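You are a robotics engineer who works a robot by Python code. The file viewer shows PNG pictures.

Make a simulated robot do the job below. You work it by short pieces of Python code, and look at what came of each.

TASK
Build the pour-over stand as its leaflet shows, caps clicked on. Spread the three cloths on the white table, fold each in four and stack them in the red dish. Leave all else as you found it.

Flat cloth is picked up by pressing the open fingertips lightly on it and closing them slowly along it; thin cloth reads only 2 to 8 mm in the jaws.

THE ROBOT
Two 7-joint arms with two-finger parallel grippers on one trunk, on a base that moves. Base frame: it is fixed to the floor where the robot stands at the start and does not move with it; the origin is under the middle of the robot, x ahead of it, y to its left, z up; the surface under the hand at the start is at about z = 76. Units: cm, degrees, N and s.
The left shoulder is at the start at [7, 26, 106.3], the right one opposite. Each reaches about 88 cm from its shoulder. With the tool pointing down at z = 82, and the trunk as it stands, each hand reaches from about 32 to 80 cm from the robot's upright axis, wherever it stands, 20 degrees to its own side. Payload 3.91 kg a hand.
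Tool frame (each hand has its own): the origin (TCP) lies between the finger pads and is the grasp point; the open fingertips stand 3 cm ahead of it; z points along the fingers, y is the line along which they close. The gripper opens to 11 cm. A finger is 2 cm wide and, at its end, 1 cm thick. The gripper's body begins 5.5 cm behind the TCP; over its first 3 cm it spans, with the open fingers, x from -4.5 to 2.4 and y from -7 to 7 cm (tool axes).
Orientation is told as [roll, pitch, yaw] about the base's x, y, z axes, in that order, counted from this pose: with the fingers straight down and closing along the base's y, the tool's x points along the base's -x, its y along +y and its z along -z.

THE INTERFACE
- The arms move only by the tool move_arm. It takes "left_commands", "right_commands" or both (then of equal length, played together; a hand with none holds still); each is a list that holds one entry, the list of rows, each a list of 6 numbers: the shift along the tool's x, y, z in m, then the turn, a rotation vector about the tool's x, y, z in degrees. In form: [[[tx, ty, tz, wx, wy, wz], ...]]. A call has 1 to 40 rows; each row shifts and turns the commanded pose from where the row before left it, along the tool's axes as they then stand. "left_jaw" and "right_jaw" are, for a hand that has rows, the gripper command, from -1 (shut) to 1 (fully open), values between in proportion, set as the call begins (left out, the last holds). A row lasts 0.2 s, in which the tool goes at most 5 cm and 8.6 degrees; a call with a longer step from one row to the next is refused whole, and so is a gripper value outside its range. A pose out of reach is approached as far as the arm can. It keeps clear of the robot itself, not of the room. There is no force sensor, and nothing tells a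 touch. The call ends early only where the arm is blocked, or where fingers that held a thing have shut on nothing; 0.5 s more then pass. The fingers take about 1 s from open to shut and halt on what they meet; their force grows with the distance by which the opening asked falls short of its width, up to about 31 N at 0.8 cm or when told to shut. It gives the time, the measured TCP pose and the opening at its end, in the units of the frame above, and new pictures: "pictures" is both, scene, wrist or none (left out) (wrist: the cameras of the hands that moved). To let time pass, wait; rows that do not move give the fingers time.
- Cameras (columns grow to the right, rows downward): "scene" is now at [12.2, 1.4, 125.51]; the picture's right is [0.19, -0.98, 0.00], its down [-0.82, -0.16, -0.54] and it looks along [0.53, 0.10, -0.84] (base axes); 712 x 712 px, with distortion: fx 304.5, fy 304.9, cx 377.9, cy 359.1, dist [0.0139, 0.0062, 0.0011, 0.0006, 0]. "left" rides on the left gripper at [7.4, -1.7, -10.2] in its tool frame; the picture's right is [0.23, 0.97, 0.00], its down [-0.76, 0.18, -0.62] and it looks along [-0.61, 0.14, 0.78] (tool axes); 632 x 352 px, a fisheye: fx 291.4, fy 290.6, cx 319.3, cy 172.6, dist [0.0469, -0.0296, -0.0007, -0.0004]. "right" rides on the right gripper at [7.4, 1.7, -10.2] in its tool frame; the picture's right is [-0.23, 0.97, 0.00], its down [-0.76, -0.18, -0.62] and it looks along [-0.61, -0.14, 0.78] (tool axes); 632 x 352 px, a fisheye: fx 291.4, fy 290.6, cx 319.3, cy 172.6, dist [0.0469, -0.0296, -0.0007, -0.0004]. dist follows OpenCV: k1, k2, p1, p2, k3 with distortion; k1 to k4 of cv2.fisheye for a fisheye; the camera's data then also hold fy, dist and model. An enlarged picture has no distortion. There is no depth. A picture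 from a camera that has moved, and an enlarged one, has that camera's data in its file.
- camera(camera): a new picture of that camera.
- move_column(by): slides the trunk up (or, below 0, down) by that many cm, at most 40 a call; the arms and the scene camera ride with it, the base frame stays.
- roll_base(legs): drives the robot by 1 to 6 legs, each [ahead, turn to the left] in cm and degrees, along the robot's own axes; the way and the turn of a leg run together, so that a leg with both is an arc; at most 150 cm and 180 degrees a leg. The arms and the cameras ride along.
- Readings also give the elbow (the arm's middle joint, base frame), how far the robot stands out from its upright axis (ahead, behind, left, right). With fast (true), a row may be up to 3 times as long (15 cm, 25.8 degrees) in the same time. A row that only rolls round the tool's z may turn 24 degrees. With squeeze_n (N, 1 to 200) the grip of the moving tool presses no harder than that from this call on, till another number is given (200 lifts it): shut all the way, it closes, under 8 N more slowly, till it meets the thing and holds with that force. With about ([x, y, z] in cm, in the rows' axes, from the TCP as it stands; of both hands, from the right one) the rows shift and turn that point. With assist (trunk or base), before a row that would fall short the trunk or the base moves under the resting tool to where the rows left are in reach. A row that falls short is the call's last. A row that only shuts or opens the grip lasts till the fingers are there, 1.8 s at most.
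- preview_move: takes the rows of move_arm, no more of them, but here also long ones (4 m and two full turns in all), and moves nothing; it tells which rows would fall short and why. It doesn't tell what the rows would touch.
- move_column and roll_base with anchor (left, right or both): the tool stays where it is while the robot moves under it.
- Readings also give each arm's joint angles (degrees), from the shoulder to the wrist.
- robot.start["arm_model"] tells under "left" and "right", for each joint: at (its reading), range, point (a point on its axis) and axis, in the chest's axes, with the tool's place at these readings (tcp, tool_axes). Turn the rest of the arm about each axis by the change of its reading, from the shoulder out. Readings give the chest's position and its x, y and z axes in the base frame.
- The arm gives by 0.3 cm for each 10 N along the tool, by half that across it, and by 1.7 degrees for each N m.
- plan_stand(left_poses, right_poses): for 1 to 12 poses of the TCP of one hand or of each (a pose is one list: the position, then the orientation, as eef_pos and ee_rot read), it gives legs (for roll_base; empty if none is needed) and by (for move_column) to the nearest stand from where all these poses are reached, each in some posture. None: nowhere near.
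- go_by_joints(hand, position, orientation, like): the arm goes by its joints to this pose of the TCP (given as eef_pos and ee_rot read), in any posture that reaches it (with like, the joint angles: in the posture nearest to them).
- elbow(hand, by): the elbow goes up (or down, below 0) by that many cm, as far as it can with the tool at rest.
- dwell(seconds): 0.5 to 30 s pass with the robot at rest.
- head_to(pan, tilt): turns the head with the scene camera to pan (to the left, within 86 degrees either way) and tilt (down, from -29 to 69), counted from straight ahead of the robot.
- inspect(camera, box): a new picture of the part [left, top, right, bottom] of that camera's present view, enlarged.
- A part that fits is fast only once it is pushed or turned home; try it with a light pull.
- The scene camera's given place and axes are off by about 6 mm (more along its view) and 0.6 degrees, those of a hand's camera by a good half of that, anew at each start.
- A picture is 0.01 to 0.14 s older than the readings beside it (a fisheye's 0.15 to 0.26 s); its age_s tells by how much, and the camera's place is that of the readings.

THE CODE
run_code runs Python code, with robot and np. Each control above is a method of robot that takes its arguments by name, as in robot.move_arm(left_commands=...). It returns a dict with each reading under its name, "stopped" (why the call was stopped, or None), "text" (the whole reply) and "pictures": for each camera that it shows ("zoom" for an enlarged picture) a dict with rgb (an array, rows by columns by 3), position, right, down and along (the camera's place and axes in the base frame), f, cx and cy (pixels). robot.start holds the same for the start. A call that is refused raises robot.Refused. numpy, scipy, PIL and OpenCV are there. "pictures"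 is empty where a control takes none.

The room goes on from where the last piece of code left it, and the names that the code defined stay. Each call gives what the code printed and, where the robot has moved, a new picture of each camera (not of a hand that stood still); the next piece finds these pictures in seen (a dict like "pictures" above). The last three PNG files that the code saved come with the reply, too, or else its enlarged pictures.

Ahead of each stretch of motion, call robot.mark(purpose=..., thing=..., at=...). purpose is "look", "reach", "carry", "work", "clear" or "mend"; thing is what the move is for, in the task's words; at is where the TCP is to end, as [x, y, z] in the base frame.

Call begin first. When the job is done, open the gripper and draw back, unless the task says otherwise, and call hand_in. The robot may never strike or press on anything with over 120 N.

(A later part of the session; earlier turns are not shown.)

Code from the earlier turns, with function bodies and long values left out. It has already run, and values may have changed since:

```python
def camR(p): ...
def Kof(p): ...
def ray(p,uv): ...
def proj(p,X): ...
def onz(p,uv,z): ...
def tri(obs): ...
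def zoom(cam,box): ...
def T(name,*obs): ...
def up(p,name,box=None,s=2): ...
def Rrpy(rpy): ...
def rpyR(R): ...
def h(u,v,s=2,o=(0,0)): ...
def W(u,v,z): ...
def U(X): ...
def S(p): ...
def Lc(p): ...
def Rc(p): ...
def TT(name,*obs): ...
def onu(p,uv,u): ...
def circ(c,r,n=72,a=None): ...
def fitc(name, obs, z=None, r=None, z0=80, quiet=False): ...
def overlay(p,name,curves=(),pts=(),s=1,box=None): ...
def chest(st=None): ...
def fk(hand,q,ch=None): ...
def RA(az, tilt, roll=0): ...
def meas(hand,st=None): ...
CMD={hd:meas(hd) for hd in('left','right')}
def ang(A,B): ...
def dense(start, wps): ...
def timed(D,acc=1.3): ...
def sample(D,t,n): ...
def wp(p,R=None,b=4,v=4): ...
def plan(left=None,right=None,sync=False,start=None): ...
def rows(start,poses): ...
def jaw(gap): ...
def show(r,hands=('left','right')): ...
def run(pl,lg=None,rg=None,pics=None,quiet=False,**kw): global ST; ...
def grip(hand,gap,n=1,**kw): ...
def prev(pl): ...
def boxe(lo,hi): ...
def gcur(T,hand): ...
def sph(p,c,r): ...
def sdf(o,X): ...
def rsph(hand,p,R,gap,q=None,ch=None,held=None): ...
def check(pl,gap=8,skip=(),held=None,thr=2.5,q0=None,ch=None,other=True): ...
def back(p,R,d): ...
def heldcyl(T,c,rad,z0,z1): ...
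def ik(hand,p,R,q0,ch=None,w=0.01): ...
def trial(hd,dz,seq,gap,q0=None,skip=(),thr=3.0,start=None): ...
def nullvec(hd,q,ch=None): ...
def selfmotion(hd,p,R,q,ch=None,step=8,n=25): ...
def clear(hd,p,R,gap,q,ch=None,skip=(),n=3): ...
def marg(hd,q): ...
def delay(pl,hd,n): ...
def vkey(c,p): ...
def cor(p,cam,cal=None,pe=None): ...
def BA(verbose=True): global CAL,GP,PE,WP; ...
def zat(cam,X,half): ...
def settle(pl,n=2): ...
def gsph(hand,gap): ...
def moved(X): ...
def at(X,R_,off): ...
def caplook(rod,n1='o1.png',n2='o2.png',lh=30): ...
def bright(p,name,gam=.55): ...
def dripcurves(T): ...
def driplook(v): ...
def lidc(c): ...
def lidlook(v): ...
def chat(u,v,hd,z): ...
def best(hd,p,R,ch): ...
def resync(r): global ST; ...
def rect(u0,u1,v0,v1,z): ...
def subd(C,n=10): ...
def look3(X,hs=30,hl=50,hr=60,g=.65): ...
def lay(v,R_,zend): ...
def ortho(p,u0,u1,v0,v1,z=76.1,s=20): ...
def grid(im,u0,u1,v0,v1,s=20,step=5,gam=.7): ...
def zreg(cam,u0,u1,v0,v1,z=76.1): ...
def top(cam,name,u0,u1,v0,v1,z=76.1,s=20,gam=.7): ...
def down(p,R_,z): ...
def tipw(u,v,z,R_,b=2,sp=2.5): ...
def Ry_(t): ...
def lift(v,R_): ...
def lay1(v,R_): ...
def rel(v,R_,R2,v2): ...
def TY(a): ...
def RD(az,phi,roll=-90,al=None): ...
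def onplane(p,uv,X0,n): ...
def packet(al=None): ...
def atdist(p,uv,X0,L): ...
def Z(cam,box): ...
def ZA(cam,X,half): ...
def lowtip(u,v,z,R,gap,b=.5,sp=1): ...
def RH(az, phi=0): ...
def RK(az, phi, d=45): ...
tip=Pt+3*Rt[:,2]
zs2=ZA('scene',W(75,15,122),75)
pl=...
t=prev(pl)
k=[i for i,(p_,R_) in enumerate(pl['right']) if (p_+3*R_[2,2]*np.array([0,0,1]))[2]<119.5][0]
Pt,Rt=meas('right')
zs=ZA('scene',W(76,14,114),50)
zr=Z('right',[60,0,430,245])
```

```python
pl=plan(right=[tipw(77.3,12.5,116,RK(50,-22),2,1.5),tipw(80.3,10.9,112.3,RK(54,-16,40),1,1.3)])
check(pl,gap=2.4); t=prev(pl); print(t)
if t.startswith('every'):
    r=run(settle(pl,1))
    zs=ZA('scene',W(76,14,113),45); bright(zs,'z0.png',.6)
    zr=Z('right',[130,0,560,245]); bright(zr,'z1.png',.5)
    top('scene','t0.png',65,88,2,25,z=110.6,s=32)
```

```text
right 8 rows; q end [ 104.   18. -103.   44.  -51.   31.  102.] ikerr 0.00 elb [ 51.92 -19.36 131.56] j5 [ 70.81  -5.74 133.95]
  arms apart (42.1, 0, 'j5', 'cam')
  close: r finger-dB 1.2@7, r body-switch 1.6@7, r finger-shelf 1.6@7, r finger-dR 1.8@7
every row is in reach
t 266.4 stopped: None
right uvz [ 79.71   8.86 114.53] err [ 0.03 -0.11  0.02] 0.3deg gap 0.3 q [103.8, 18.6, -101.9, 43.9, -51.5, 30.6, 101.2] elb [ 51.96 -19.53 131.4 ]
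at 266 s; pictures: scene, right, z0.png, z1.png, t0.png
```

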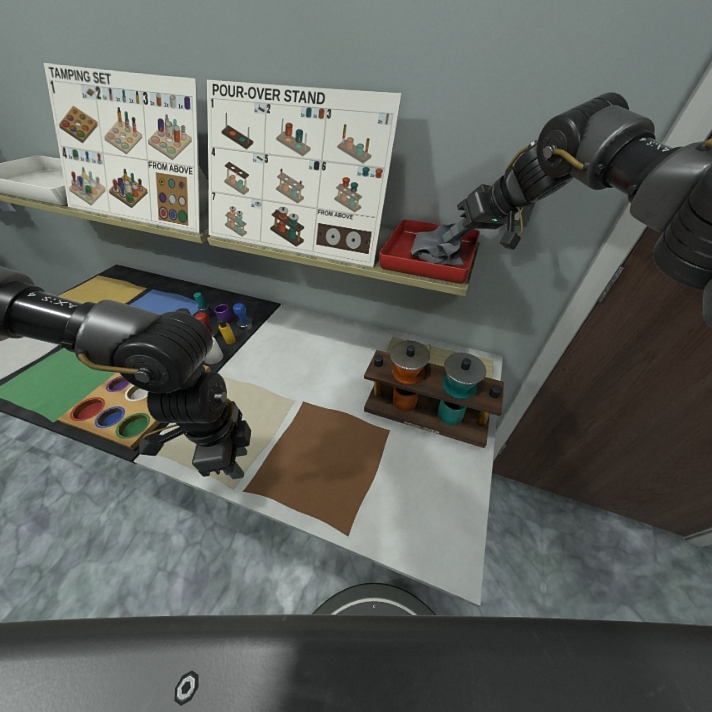

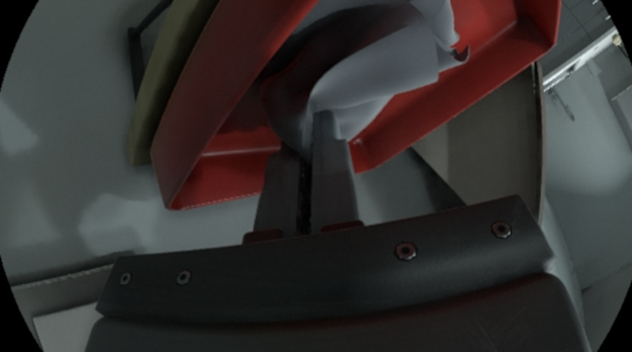

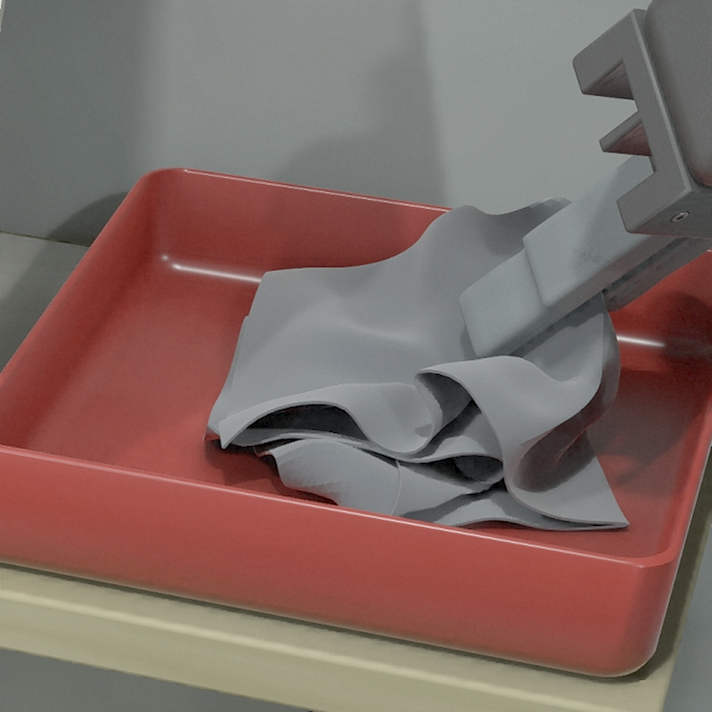

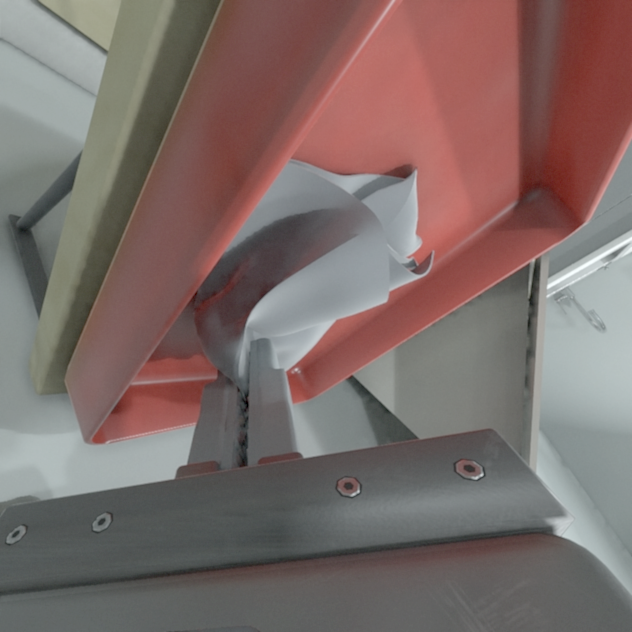

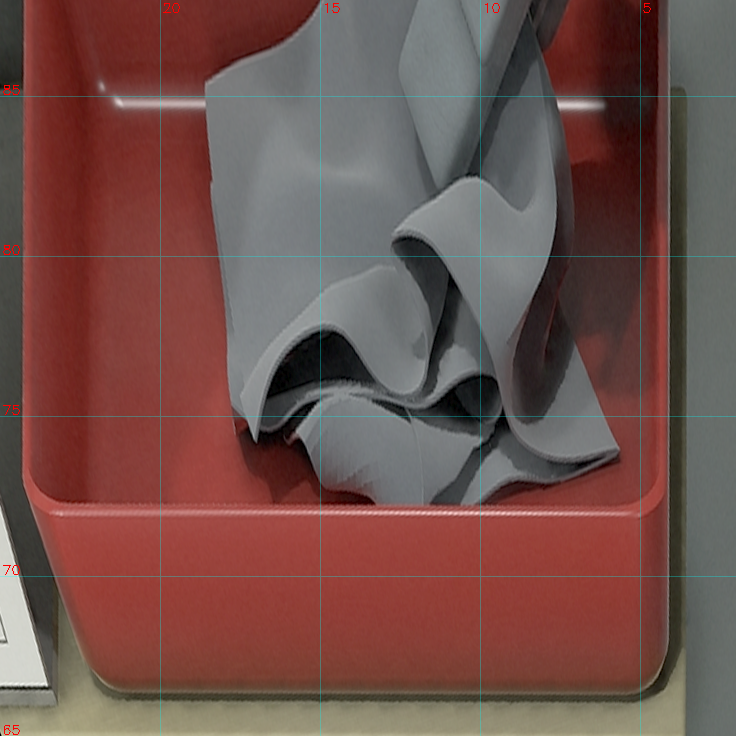

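```python
pl=plan(right=[tipw(78,12.5,120,RK(50,-12,42),3,3),tipw(73,12.5,131,RK(52,0,40),4,3.8),tipw(58,11,130,RK(70,0,38),6,4.2),tipw(44,9,114,RK(90,0,36),3,3.5)])
check(pl,gap=1); t=prev(pl); print(t)
if t.startswith('every'):
    robot.mark(purpose='mend',thing='grey cloth',at=list(map(float,pl['right'][-1][0])))
    r=run(settle(pl,2))
    zs=ZA('scene',W(44,9,107),75); bright(zs,'z0.png',.55)
    zr=Z('right',[130,0,500,245]); bright(zr,'z1.png',.5)
```

```text
right 17 rows; q end [112.  36. -86. 129. -59.   8. 122.] ikerr 0.00 elb [ 49.75 -31.26 135.72] j5 [ 43.13  -8.9  137.7 ]
  arms apart (25.8, 16, 'j5', 'finger')
  close: r body-switch 2.0@0, r finger-dB 2.5@0
every row is in reach
t 270.2 stopped: None
right uvz [ 44.02   7.22 116.45] err [ 0.02 -0.02  0.02] 0.3deg gap 0.3 q [113.7, 36.0, -87.9, 129.6, -56.7, 7.6, 122.5] elb [ 49.51 -31.5  136.3 ]
at 271 s; pictures: scene, right, z0.png, z1.png
```

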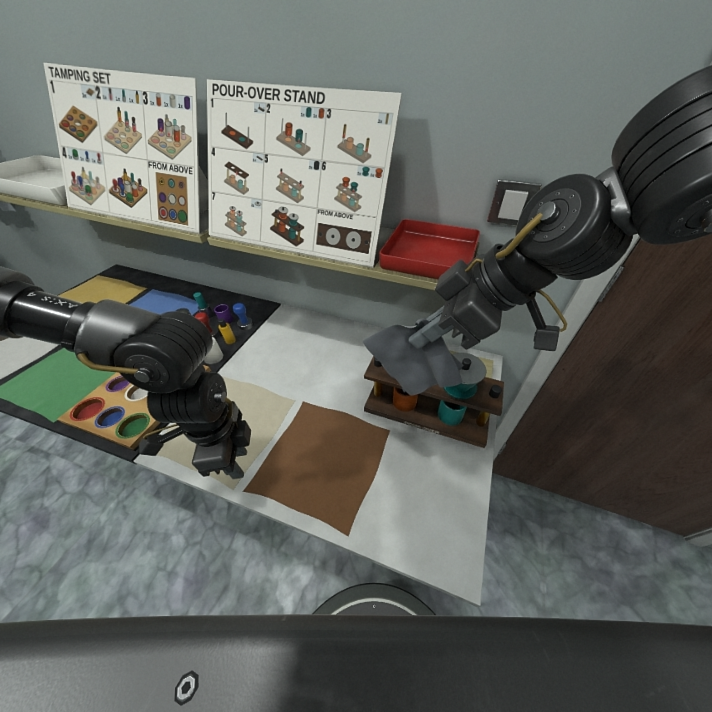

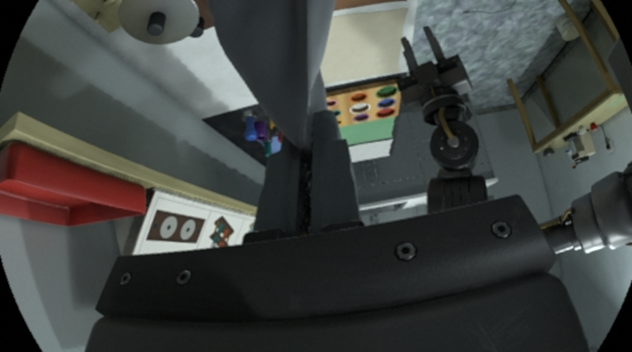

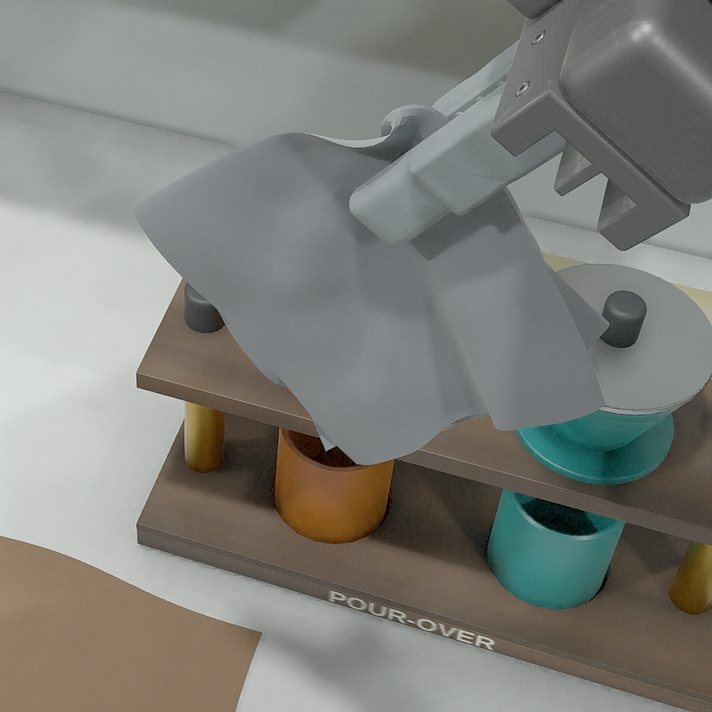

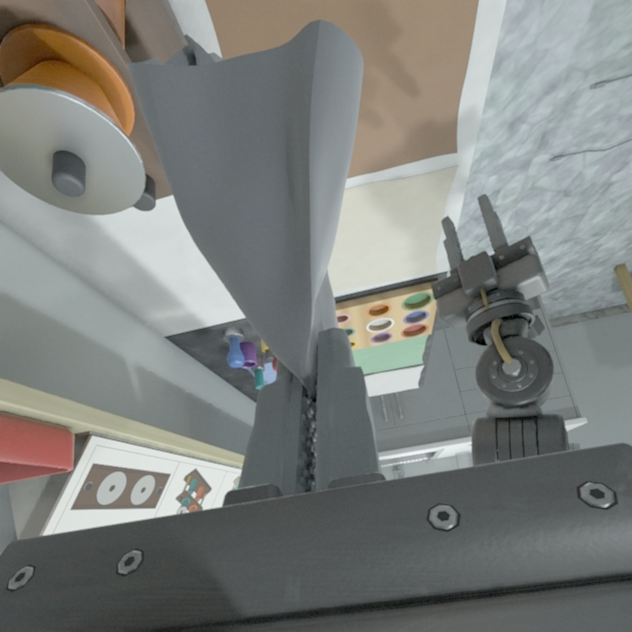

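```python
for nm,uv in dict(fold=(135,212),mid=(235,325),tip=(345,455),ridge=(603,405)).items():
    print(nm,[np.round(U(onplane(zs,uv,W(u_,9,110),W(1,0,0))),1) for u_ in(42,43.5)])
for hd in(18.8,10,0,-10):
    ch=chat(0,0,hd,123.2); o=[]
    for roll in(0,180):
        for X in((76.5,7,132.5),(76.5,19,122),(76.5,9,112.5)):
            R=RA(0,45,roll); o.append(best('left',W(*X)-3*R[:,2],R,ch))
    print('left dish',hd,o)
for hd in(18.8,25,30,35):
    ch=chat(0,0,hd,123.2); o=[]
    for roll in(0,180):
        for X in((76.5,7,132.5),(76.5,19,122),(76.5,9,112.5)):
            R=RA(5,45,roll); o.append(best('right',W(*X)-3*R[:,2],R,ch))
    print('right dish',hd,o)
ch=chat(0,0,18.8,123.2)
for tl in(75,90,105,120):
    print('left grab',tl,[best('left',W(43,11,104)-3*RA(-90,tl,rl)[:,2],RA(-90,tl,rl),ch) for rl in(0,180)])
```

```text
fold [array([ 42. ,  16.2, 113.3]), array([ 43.5,  16.8, 111.7])]
mid [array([ 42. ,  12.8, 109.3]), array([ 43.5,  13.3, 107.5])]
tip [array([ 42. ,   8.7, 104.1]), array([ 43.5,   8.9, 102.1])]
ridge [array([ 42. ,   1.1, 110. ]), array([ 43.5,   1. , 108.3])]
left dish 18.8 ['X5.3', 8, 1, 'X5.2', 8, 1]
left dish 10 ['X0.6', 25, 16, 'X0.6', 25, 16]
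left dish 0 [17, 23, 19, 17, 26, 26]
left dish -10 [17, 18, 12, 19, 21, 22]
right dish 18.8 [14, 11, 8, 17, 11, 20]
right dish 25 [9, 8, 1, 15, 16, 19]
right dish 30 [8, 6, 'X1.2', 12, 16, 17]
right dish 35 [6, 1, 'X2.7', 12, 14, 14]
left grab 75 [40, 40]
left grab 90 [45, 44]
left grab 105 [50, 49]
left grab 120 [48, 'X1.7']
at 271 s; pictures: none, as the robot has not moved
```

```python
Rg=RA(-90,82,0)
pl=plan(left=[tipw(35,29,97,RA(-78,40,0),5,4),tipw(42.6,20.5,110.5,Rg,2,3.5)])
check(pl,gap=3.4); t=prev(pl); print(t)
if t.startswith('every'):
    robot.mark(purpose='reach',thing='grey cloth',at=list(map(float,W(42.7,13.5,109.4))))
    r=run(settle(pl,1))
    zs=ZA('scene',W(44,12,109),75); bright(zs,'z0.png',.55)
    zl=Z('left',[150,0,480,245]); bright(zl,'z1.png',.5)
```

```text
left 16 rows; q end [ 85.  45. -97. 103. -10.  49.  71.] ikerr 0.01 elb [ 17.59  59.42 120.2 ] j5 [ 37.08  47.1  116.12]
  arms apart (11.4, 15, 'finger', 'finger')
  close: 
every row is in reach
t 275.1 stopped: None
left uvz [ 42.66  23.4  110.94] err [ 0.06 -0.07  0.02] 0.3deg gap 3.39 q [85.3, 44.8, -97.1, 103.0, -9.6, 48.8, 71.6] elb [ 17.75  59.36 120.2 ]
at 275 s; pictures: scene, left, z0.png, z1.png
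```

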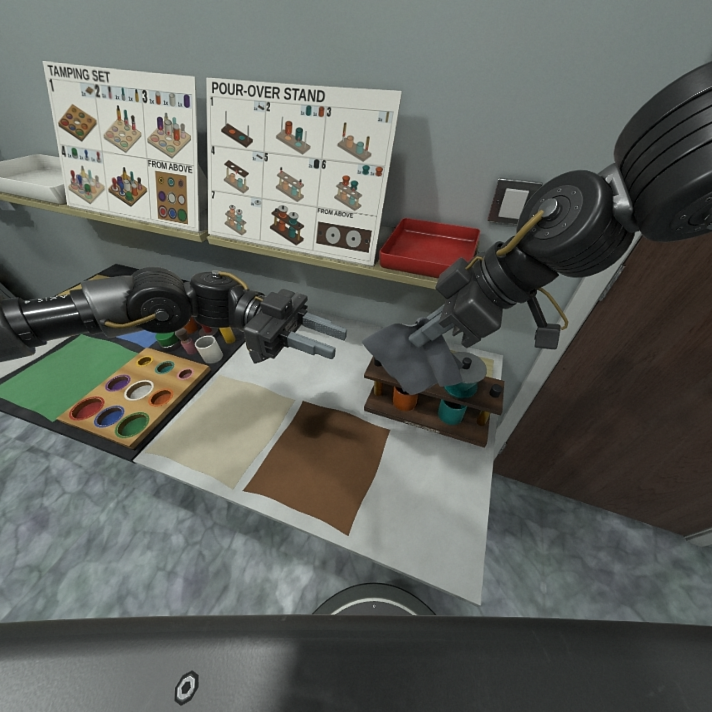

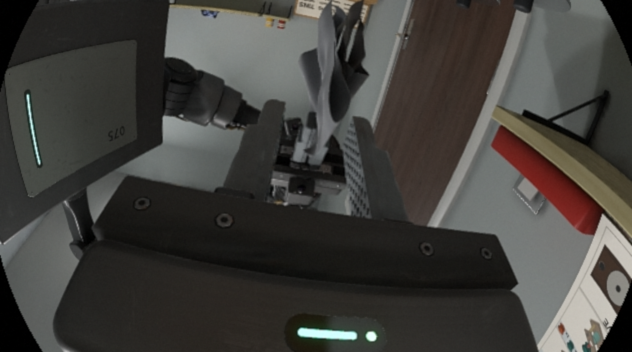

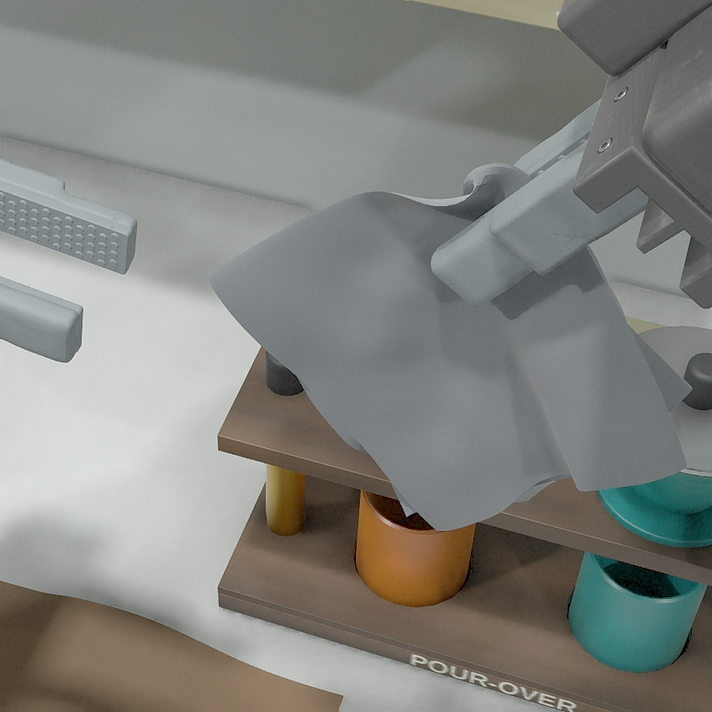

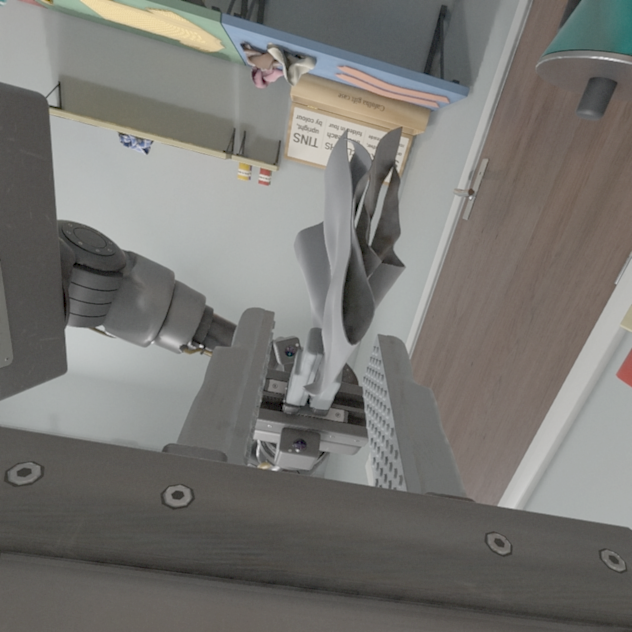

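```python
zl=Z('left',[270,0,410,140]); bright(zl,'z1.png',.5)
```

```text
at 275 s; pictures: z1.png
```

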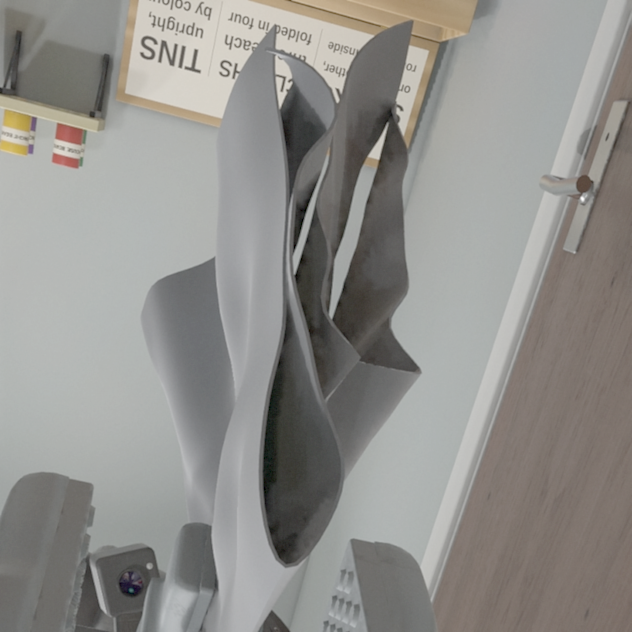

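```python
TT('near fold',(zs,(212,280)),(zl,(287,565)))
TT('near tip',(zs,(437,528)),(zl,(276,25)))
TT('far tip?',(zs,(408,516)),(zl,(412,20)))
TT('far fold?',(zs,(352,445)),(zl,(360,358)))
TT('far edge?',(zs,(352,445)),(zl,(325,200)))
edge=[(212,280),(240,315),(270,352),(305,390),(340,432),(375,470),(405,502),(437,528)]
lo=np.array([(287,565),(268,520),(263,460),(272,390),(285,310),(288,230),(287,150),(279,80),(276,25)],float)
li=np.array([(287,565),(325,530),(343,470),(325,400),(300,320),(293,250),(305,180),(335,115),(300,60)],float)
def match(pa,uv,pb,poly):
    P=np.vstack([np.linspace(poly[i],poly[i+1],12) for i in range(len(poly)-1)])
    res=[(float(np.max(tri([(pa,uv),(pb,tuple(q))])[1])),i) for i,q in enumerate(P)]; e,i=min(res)
    return np.round(U(tri([(pa,uv),(pb,tuple(P[i]))])[0]),1),round(e,2),P[i].round()
for uv in edge: print('outer',match(zs,uv,zl,lo),'inner',match(zs,uv,zl,li)[0])
Pt,Rt=meas('right'); tip=Pt+3*Rt[:,2]
for q in((360,358),(335,320),(322,260),(325,200),(420,372)):
    print(q,[np.round(U(onplane(zl,q,W(44,v_,110),W(0,1,0))),1) for v_ in(13,11,9,7)])
```

```text
near fold [ 44.1   17.22 111.09] [0.28 0.28]
near tip [ 42.58   8.36 103.16] [0.17 0.17]
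far tip? [ 44.44   9.73 102.15] [0.93 0.93]
far fold? [ 44.03  12.11 107.27] [1.91 1.91]
far edge? [ 43.67  11.89 105.62] [0.55 0.55]
outer (array([ 44. ,  17.1, 110.9]), 0.02, array([275., 536.])) inner [ 44.7  17.5 110. ]
outer (array([ 43.6,  16. , 110. ]), 0.01, array([263., 460.])) inner [ 44.5  16.4 109. ]
outer (array([ 43.6,  15. , 108.6]), 0.02, array([276., 368.])) inner [ 44.   15.1 108.1]
outer (array([ 43.5,  13.7, 107.2]), 0.01, array([286., 274.])) inner [ 43.6  13.7 107.1]
outer (array([ 43.3,  12.3, 105.8]), 0.0, array([287., 179.])) inner [ 43.7  12.4 105.3]
outer (array([ 43. ,  10.9, 104.6]), 0.01, array([282., 105.])) inner [ 43.4  11.  104.1]
outer (array([ 42.7,   9.6, 103.7]), 0.01, array([277.,  45.])) inner [ 43.    9.7 103.6]
outer (array([ 42.6,   8.4, 103.2]), 0.17, array([276.,  25.])) inner [ 42.9   8.4 103.4]
(360, 358) [array([ 45.3,  13. , 108.4]), array([ 45.7,  11. , 108.7]), array([ 46.1,   9. , 109.1]), array([ 46.5,   7. , 109.4])]
(335, 320) [array([ 44.7,  13. , 107.9]), array([ 45. ,  11. , 108.1]), array([ 45.3,   9. , 108.4]), array([ 45.6,   7. , 108.6])]
(322, 260) [array([ 44.2,  13. , 106.9]), array([ 44.4,  11. , 107.1]), array([ 44.7,   9. , 107.3]), array([ 45. ,   7. , 107.4])]
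(325, 200) [array([ 44. ,  13. , 105.9]), array([ 44.2,  11. , 106. ]), array([ 44.5,   9. , 106.1]), array([ 44.7,   7. , 106.2])]
(420, 372) [array([ 46.6,  13. , 108.4]), array([ 47.1,  11. , 108.7]), array([ 47.5,   9. , 109.1]), array([ 48. ,   7. , 109.4])]
at 275 s; pictures: none, as the robot has not moved
```

```python
Rg=RA(-90,92,0)
pl=plan(left=[tipw(44.1,18.5,110.6,Rg,.6,1.6),tipw(44.0,14.8,110.3,Rg,.6,1.3),tipw(41.6,13.2,109.7,Rg,.6,1.1),tipw(41.5,9.7,108.6,Rg,.5,1.1)])
check(pl,gap=3.4); t=prev(pl); print(t)
if t.startswith('every'):
    r=run(settle(pl,2))
    zs=ZA('scene',W(44,11,109),60); bright(zs,'z0.png',.55)
    zl=Z('left',[220,20,440,240]); bright(zl,'z1.png',.5)
```

```text
left 13 rows; q end [ 74.  35. -94. 107.  -1.  36.  71.] ikerr 0.01 elb [ 21.86  55.13 113.61] j5 [ 37.19  38.01 109.12]
  arms apart (4.4, 12, 'finger', 'finger')
  close: 
every row is in reach
t 278.2 stopped: None
left uvz [ 41.47  12.6  108.46] err [-0.03 -0.1  -0.04] 0.2deg gap 3.39 q [73.3, 34.8, -94.1, 107.3, -1.2, 36.1, 70.3] elb [ 21.84  54.98 113.6 ]
at 279 s; pictures: scene, left, z0.png, z1.png
```

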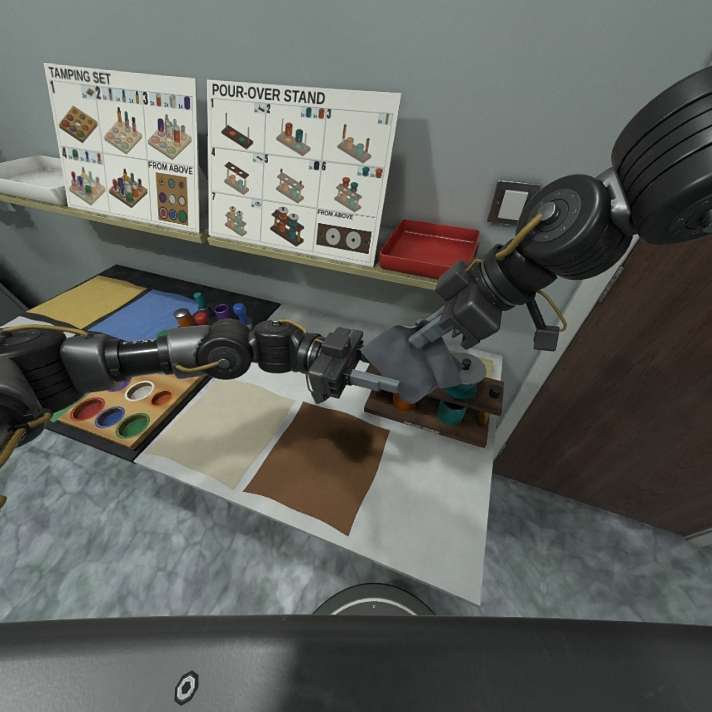

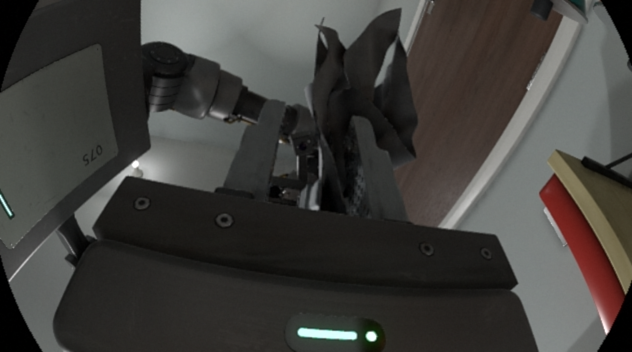

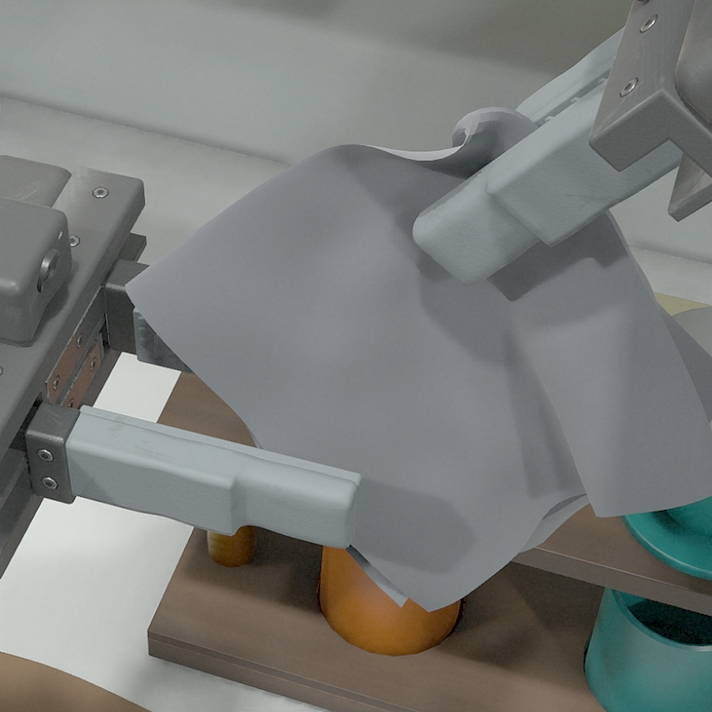

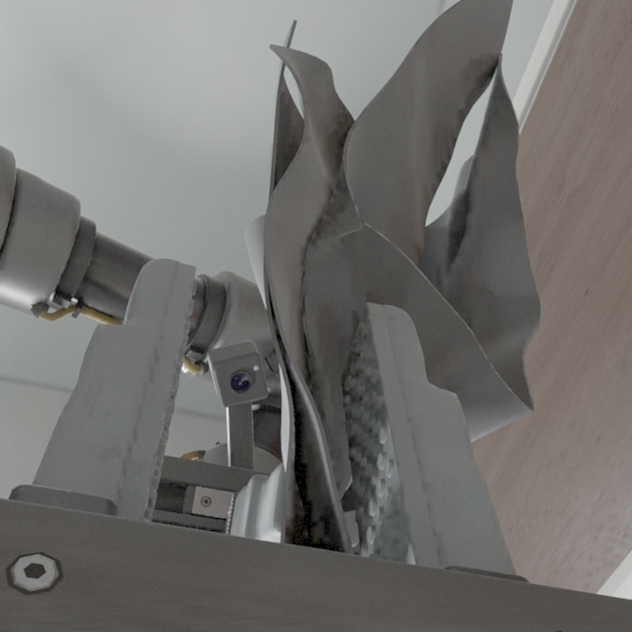

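```python
r=grip('left',0,n=1,squeeze_n=12)
zs=ZA('scene',W(44,11,109),60); bright(zs,'z0.png',.55)
zl=Z('left',[220,20,440,240]); bright(zl,'z1.png',.45)
```

```text
t 281.2 stopped: None
left uvz [ 41.5   12.59 108.46] err [ 0.   -0.11 -0.04] 0.3deg gap 0.24 q [73.3, 34.8, -94.0, 107.3, -1.4, 35.8, 70.0] elb [ 21.84  54.98 113.6 ]
at 281 s; pictures: scene, left, z0.png, z1.png
```

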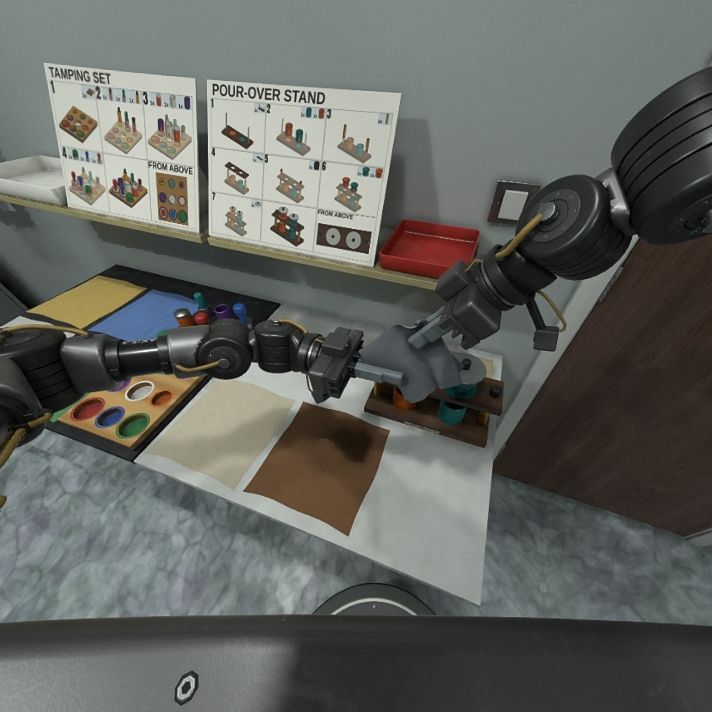

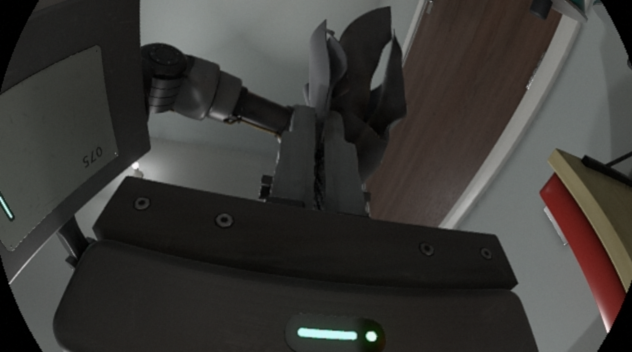

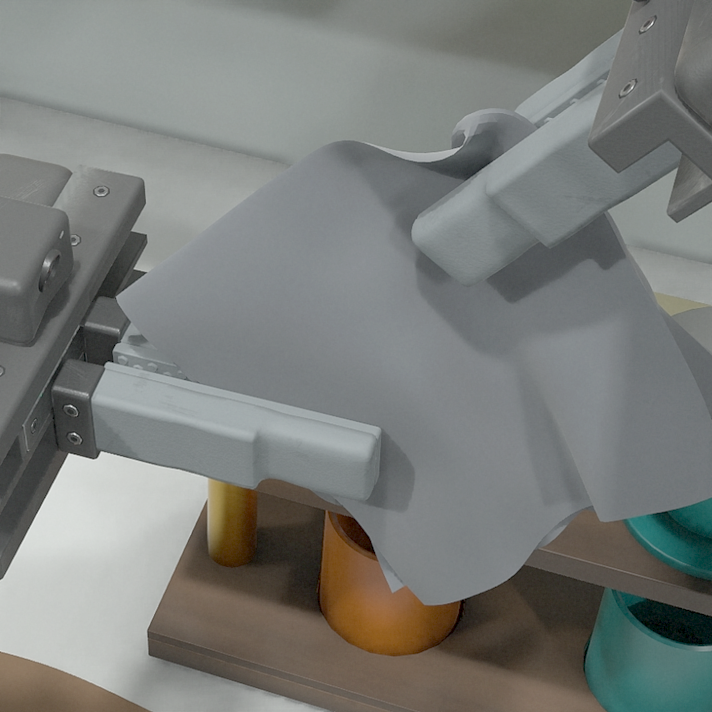

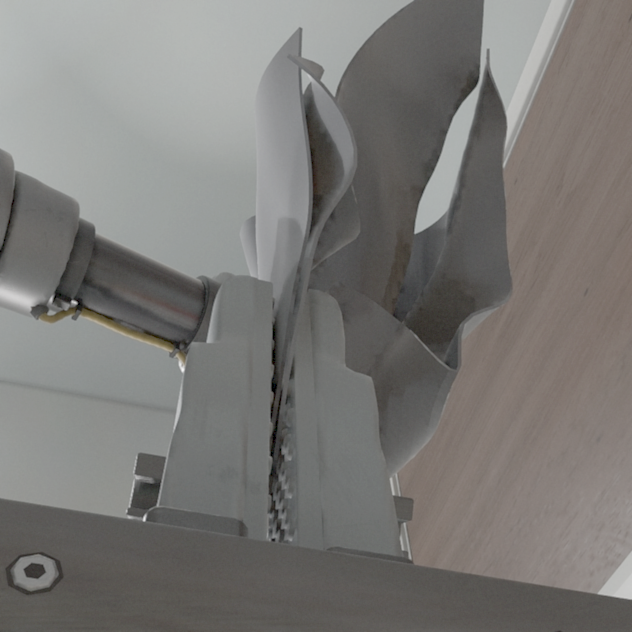

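```python
Rr=CMD['right'][1]
pl1=plan(left=[tipw(35.3,11,113.4,RA(-90,92,-35),2,2)],right=[tipw(39.3,10,117,Rr,2,2)],sync=True)
Q=check(pl1,gap=1); t=prev(pl1); print(t)
st={k:x[-1] for k,x in pl1.items()}
pl2=plan(left=[tipw(35,11.5,113.4,RA(-90,88,-90),2,2),tipw(36,12.5,113,RA(-90,70,-150),2,2),tipw(38,13,112,RA(-90,47,-180),2,2)],
         right=[tipw(39.5,6.5,121,Rr,2,2.5),tipw(44,-6,118,RK(90,0,45),3,3)],start=st)
for hd in pl2: print(hd,len(pl2[hd]))
check({'left':pl2['left']},gap=1,q0=Q['left'],other=False); check({'right':pl2['right']},gap=4,q0=Q['right'],other=False); check(pl2,gap=3)
```

```text
left 11 rows; q end [ 74.  43. -88. 122.  -5.  29. 109.] ikerr 0.01 elb [ 17.63  58.48 114.97] j5 [ 31.65  39.78 113.47]
right 11 rows; q end [119.  32. -85. 134. -57.   9. 134.] ikerr 0.01 elb [ 48.42 -29.29 139.93] j5 [ 38.44  -8.12 140.5 ]
  arms apart (3.9, 10, 'finger', 'finger')
  close: 
every row is in reach
left 44
right 44
left 44 rows; q end [ 114.  -22. -146.   40.  -83.  114.  171.] ikerr 22.08 elb [ 34.14  22.43 134.84] j5 [ 56.21  15.25 131.72]
  close: 
right 44 rows; q end [117.  68. -82. 139. -55.  23. 111.] ikerr 0.00 elb [ 40.1  -49.77 131.14] j5 [ 41.12 -27.36 137.82]
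  close: 
left 44 rows; q end [ 114.  -22. -146.   40.  -83.  114.  171.] ikerr 22.08 elb [ 34.14  22.43 134.84] j5 [ 56.21  15.25 131.72]
right 44 rows; q end [117.  68. -82. 139. -55.  23. 111.] ikerr 0.00 elb [ 40.1  -49.77 131.14] j5 [ 41.12 -27.36 137.82]
  arms apart (4.3, 0, 'finger', 'finger')
  close: 
at 281 s; pictures: scene
```

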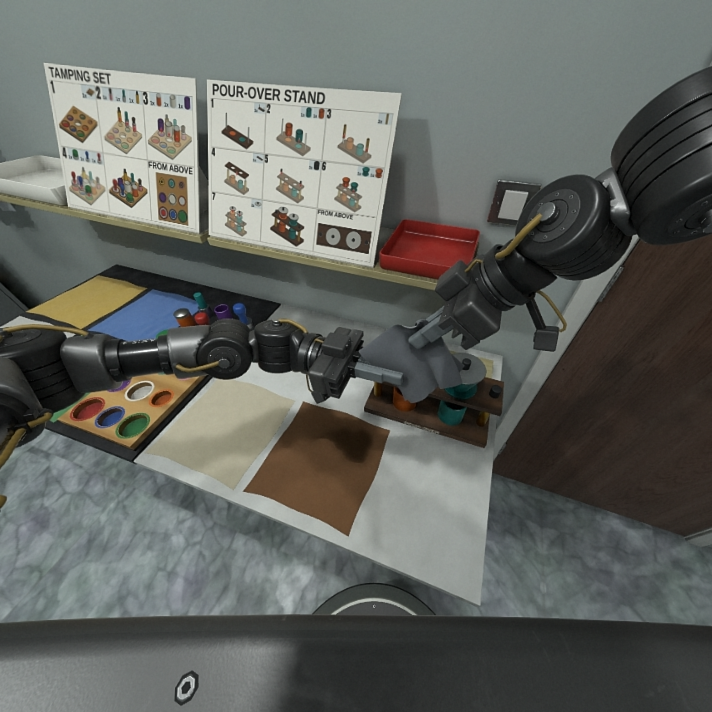

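```python
pl1=plan(left=[tipw(41.5,10.5,110,RA(-90,52,0),2,3)],right=[tipw(43.8,6.8,113.6,RK(90,0,76),2,3)],sync=True)
Q=check(pl1,gap=1); t=prev(pl1); print(t)
for a,b in zip(pl1['left'],pl1['right']): print(round(float(np.linalg.norm(a[0]+3*a[1][:,2]-b[0]-3*b[1][:,2])),1),end=' ')
st={k:x[-1] for k,x in pl1.items()}
pl2=plan(left=[tipw(41.3,13,111.5,RA(-90,35,0),2,2),tipw(40.5,18,115,RA(-115,0,0),3,3.6),tipw(40,24,121,RA(30,22,180),3,3.6),tipw(40,27,125,RA(19,46,180),2,3.6)],
         right=[tipw(44,0,115,RK(90,0,76),2,2.5),tipw(46,-10,112,RK(90,0,65),3,3)],start=st)
print(len(pl2['left']))
check({'left':pl2['left']},gap=1,q0=Q['left'],other=False); check({'right':pl2['right']},gap=4,q0=Q['right'],other=False)
```

```text
left 10 rows; q end [ 103.   29. -100.  113.  -30.   25.   82.] ikerr 0.00 elb [ 25.31  52.46 130.7 ] j5 [ 38.21  33.08 128.22]
right 10 rows; q end [ 80.  61. -82. 140. -16.  -9.  88.] ikerr 0.00 elb [ 45.03 -45.39 119.79] j5 [ 44.99 -22.   120.73]
  arms apart (3.7, 5, 'finger', 'finger')
  close: 
every row is in reach
5.9 5.8 5.6 5.5 5.4 5.4 5.4 5.5 5.6 5.7 23
left 23 rows; q end [ 159.   14. -114.  137.  -62.    3.   29.] ikerr 0.01 elb [ 10.03  37.71 157.67] j5 [ 19.49  20.13 145.42]
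  close: 
right 23 rows; q end [ 84.  88. -80. 137. -29.  22.  83.] ikerr 0.01 elb [ 31.51 -56.58 123.31] j5 [ 43.19 -36.33 124.67]
  close:
at 281 s; pictures: scene
```

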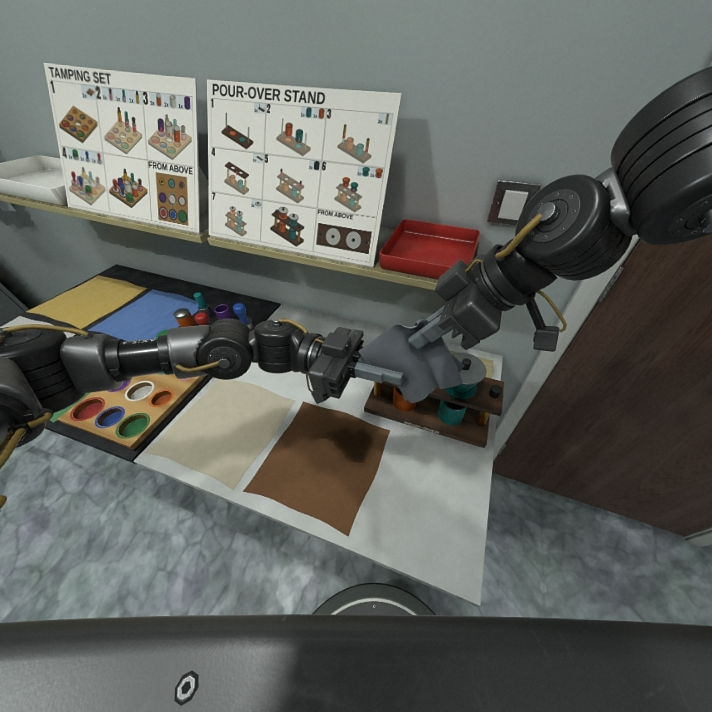

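```python
robot.mark(purpose='carry',thing='grey cloth',at=list(map(float,W(44,28,116))))
run(pl1,lg=0,squeeze_n=20,quiet=True)
pl2=plan(left=[tipw(41.4,12,110.5,RA(-90,42,0),1,1.2),tipw(41.5,18,113,RA(-115,0,0),3,3.6),tipw(43,24,115,RA(30,22,180),3,3.6),tipw(45,28,116,RA(19,46,180),2,3.6)],
         right=[tipw(44,0,115,RK(90,0,76),2,2.5),tipw(46,-10,110,RK(90,0,65),3,3)])
pl2=delay(delay(pl2,'left',2),'right',1)
check(pl2,gap={'left':1,'right':4}); t=prev(pl2); print(t)
if t.startswith('every'):
    r=run(settle(pl2,2),rg=4)
    zs=ZA('scene',W(45,28,106),90); bright(zs,'z0.png',.55)
    zl=Z('left',[150,0,480,245]); bright(zl,'z1.png',.45)
    pr=Rc(robot.camera(camera='right')['pictures']['right']); print(proj(pr,W(45,28,105)))
```

```text
left 26 rows; q end [ 145.    7. -124.  135.  -60.  -15.   31.] ikerr 0.01 elb [ 19.31  36.2  153.6 ] j5 [ 26.41  20.51 137.72]
right 26 rows; q end [ 81.  88. -83. 136. -27.  20.  79.] ikerr 0.01 elb [ 31.61 -56.55 123.1 ] j5 [ 43.41 -36.34 122.84]
  arms apart (4.1, 0, 'finger', 'finger')
  close: 
every row is in reach
t 290.3 stopped: None
left uvz [ 43.    27.23 118.09] err [ 0.04 -0.07  0.01] 0.2deg gap 0.24 q [145.5, 7.1, -123.3, 134.5, -59.9, -14.5, 30.7] elb [ 19.19  36.25 153.4 ]
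right uvz [ 46.01 -12.77 111.3 ] err [ 0.01 -0.05  0.03] 0.1deg gap 4.02 q [78.9, 87.7, -79.2, 136.3, -27.1, 20.1, 79.5] elb [ 31.46 -56.61 122.9 ]
[337.62  80.2 ]
at 291 s; pictures: scene, right, left, z0.png, z1.png
```

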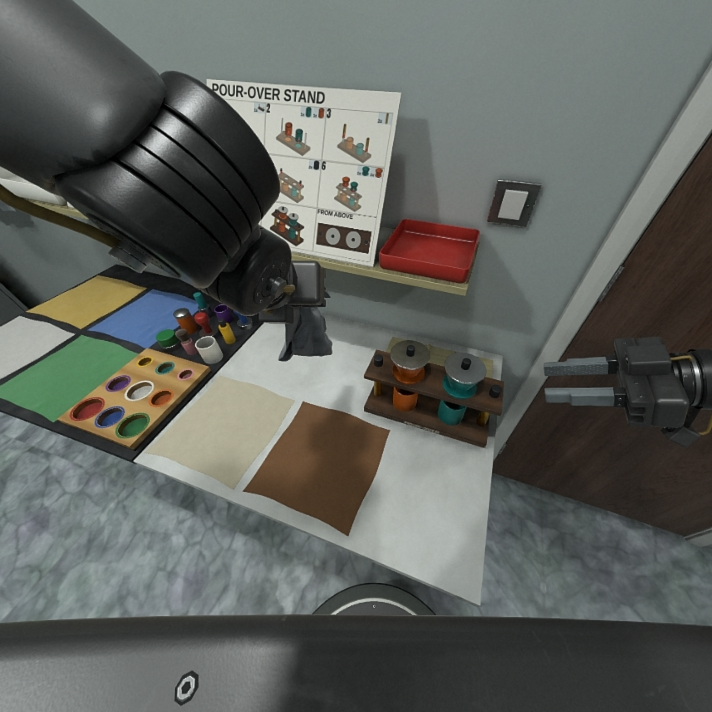

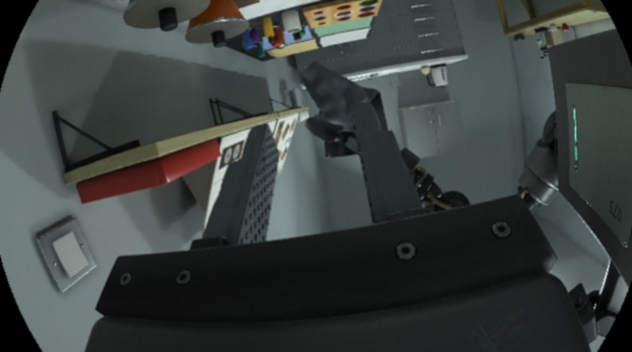

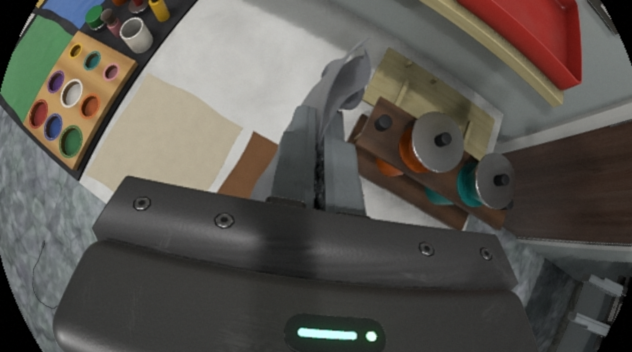

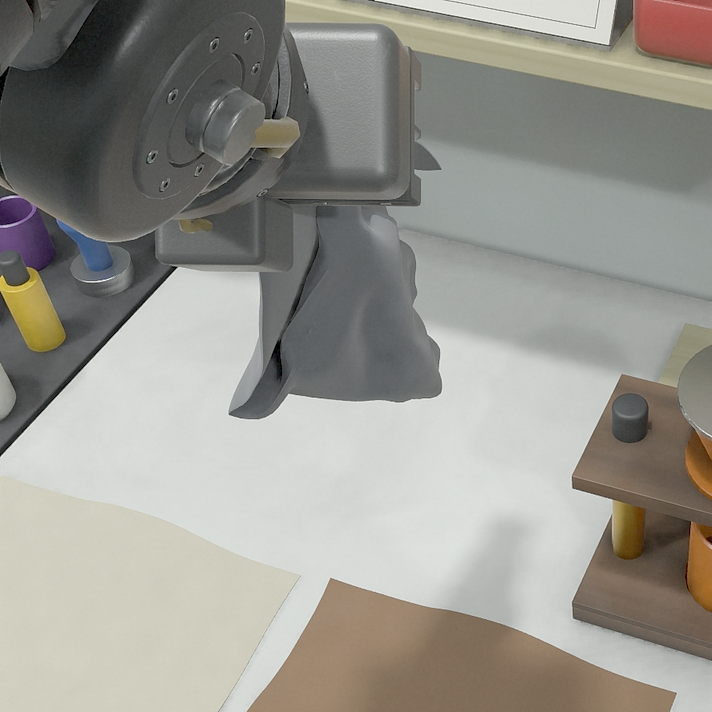

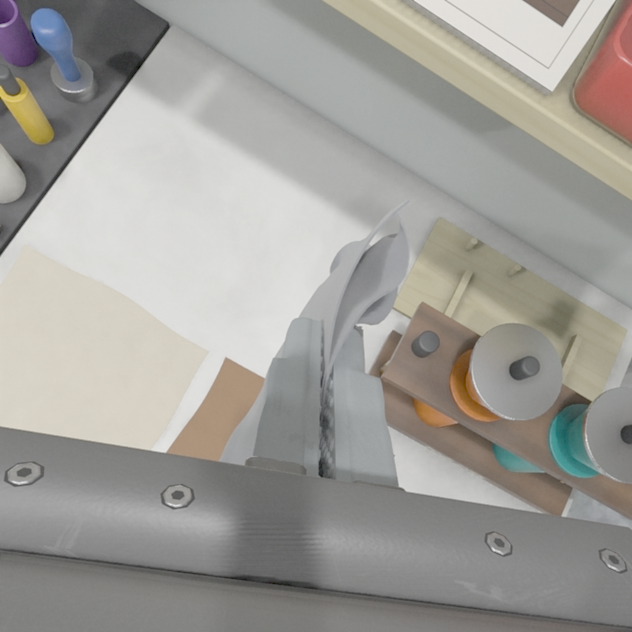

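```python
zr=Z('right',[285,45,405,165]); bright(zr,'z1.png',.4)
zs=ZA('scene',W(47,27,109),45); bright(zs,'z0.png',.5)
zl=Z('left',[280,25,400,145]); bright(zl,'z2.png',.6)
print([np.round(proj(zr,W(45,28,z_))) for z_ in(116,110,104,94)])
```

```text
[array([328., 511.]), array([297., 351.]), array([265., 182.]), array([ 206., -120.])]
at 291 s; pictures: z1.png, z0.png, z2.png
```

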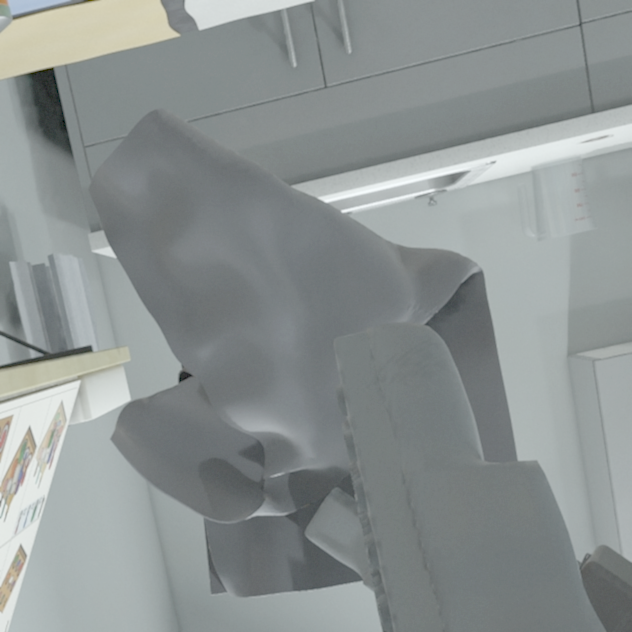

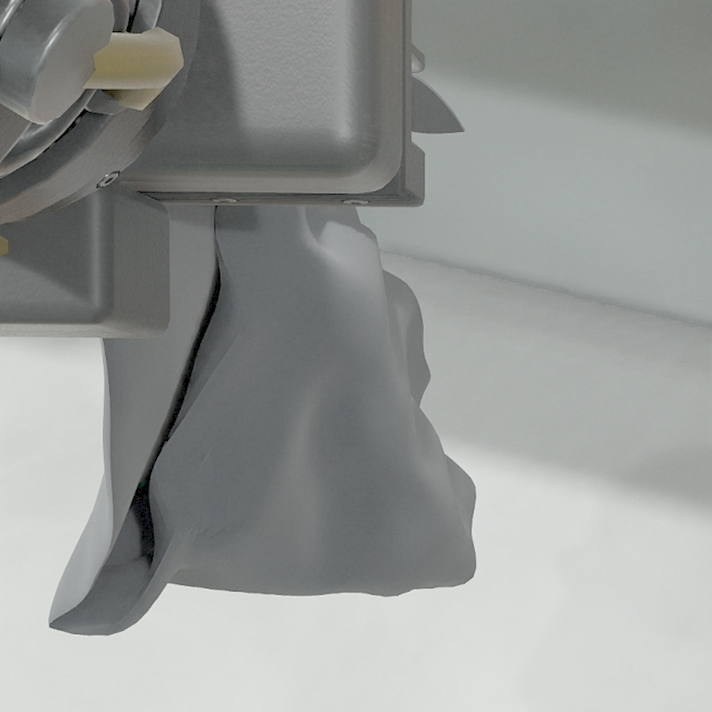

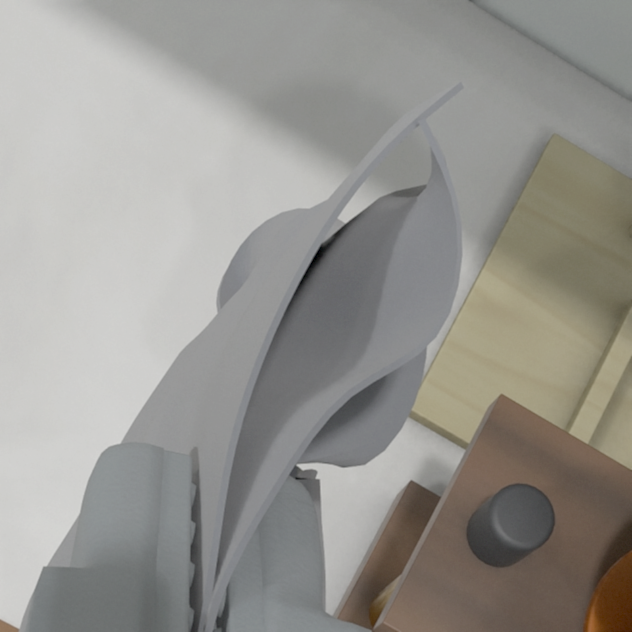

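```python
pl=plan(left=[tipw(43,21,115,RA(-35,44,180),4,4),tipw(41.5,14,113,RA(-90,46,180),2,3.6)],
        right=[tipw(41,-6,109,RA(90,80,0),2,2)])
check(pl,gap={'left':1,'right':4}); t=prev(pl); print(t)
if t.startswith('every'):
    robot.mark(purpose='mend',thing='grey cloth',at=list(map(float,pl['left'][-1][0])))
    r=run(settle(pl,3))
    zs=ZA('scene',W(41,12,108),65); bright(zs,'z0.png',.55)
    zr=Z('right',[220,0,420,200]); bright(zr,'z1.png',.4)
    zl=Z('left',[220,0,420,200]); bright(zl,'z2.png',.5)
```

```text
left 19 rows; q end [ 118.   29. -112.  112.  -24.   33.  -94.] ikerr 0.01 elb [ 22.61  51.74 138.37] j5 [ 37.33  34.32 133.03]
right 19 rows; q end [  89.   86. -114.  143.    0.   13.   67.] ikerr 0.20 elb [ 32.38 -56.13 121.79] j5 [ 39.7  -35.05 114.7 ]
  arms apart (19.9, 18, 'finger', 'finger')
  close: 
every row is in reach
t 295.2 stopped: None
left uvz [ 41.5   16.09 115.05] err [ 0.   -0.07 -0.03] 0.2deg gap 0.24 q [117.1, 28.9, -111.2, 112.3, -24.7, 32.6, -94.4] elb [ 22.82  51.83 138.  ]
right uvz [ 40.99  -9.   109.55] err [-0.01 -0.04  0.03] 0.2deg gap 4.02 q [65.4, 86.4, -89.3, 143.1, -1.8, 11.9, 66.9] elb [ 31.9  -56.36 121.1 ]
at 295 s; pictures: scene, right, left, z0.png, z1.png, z2.png
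```

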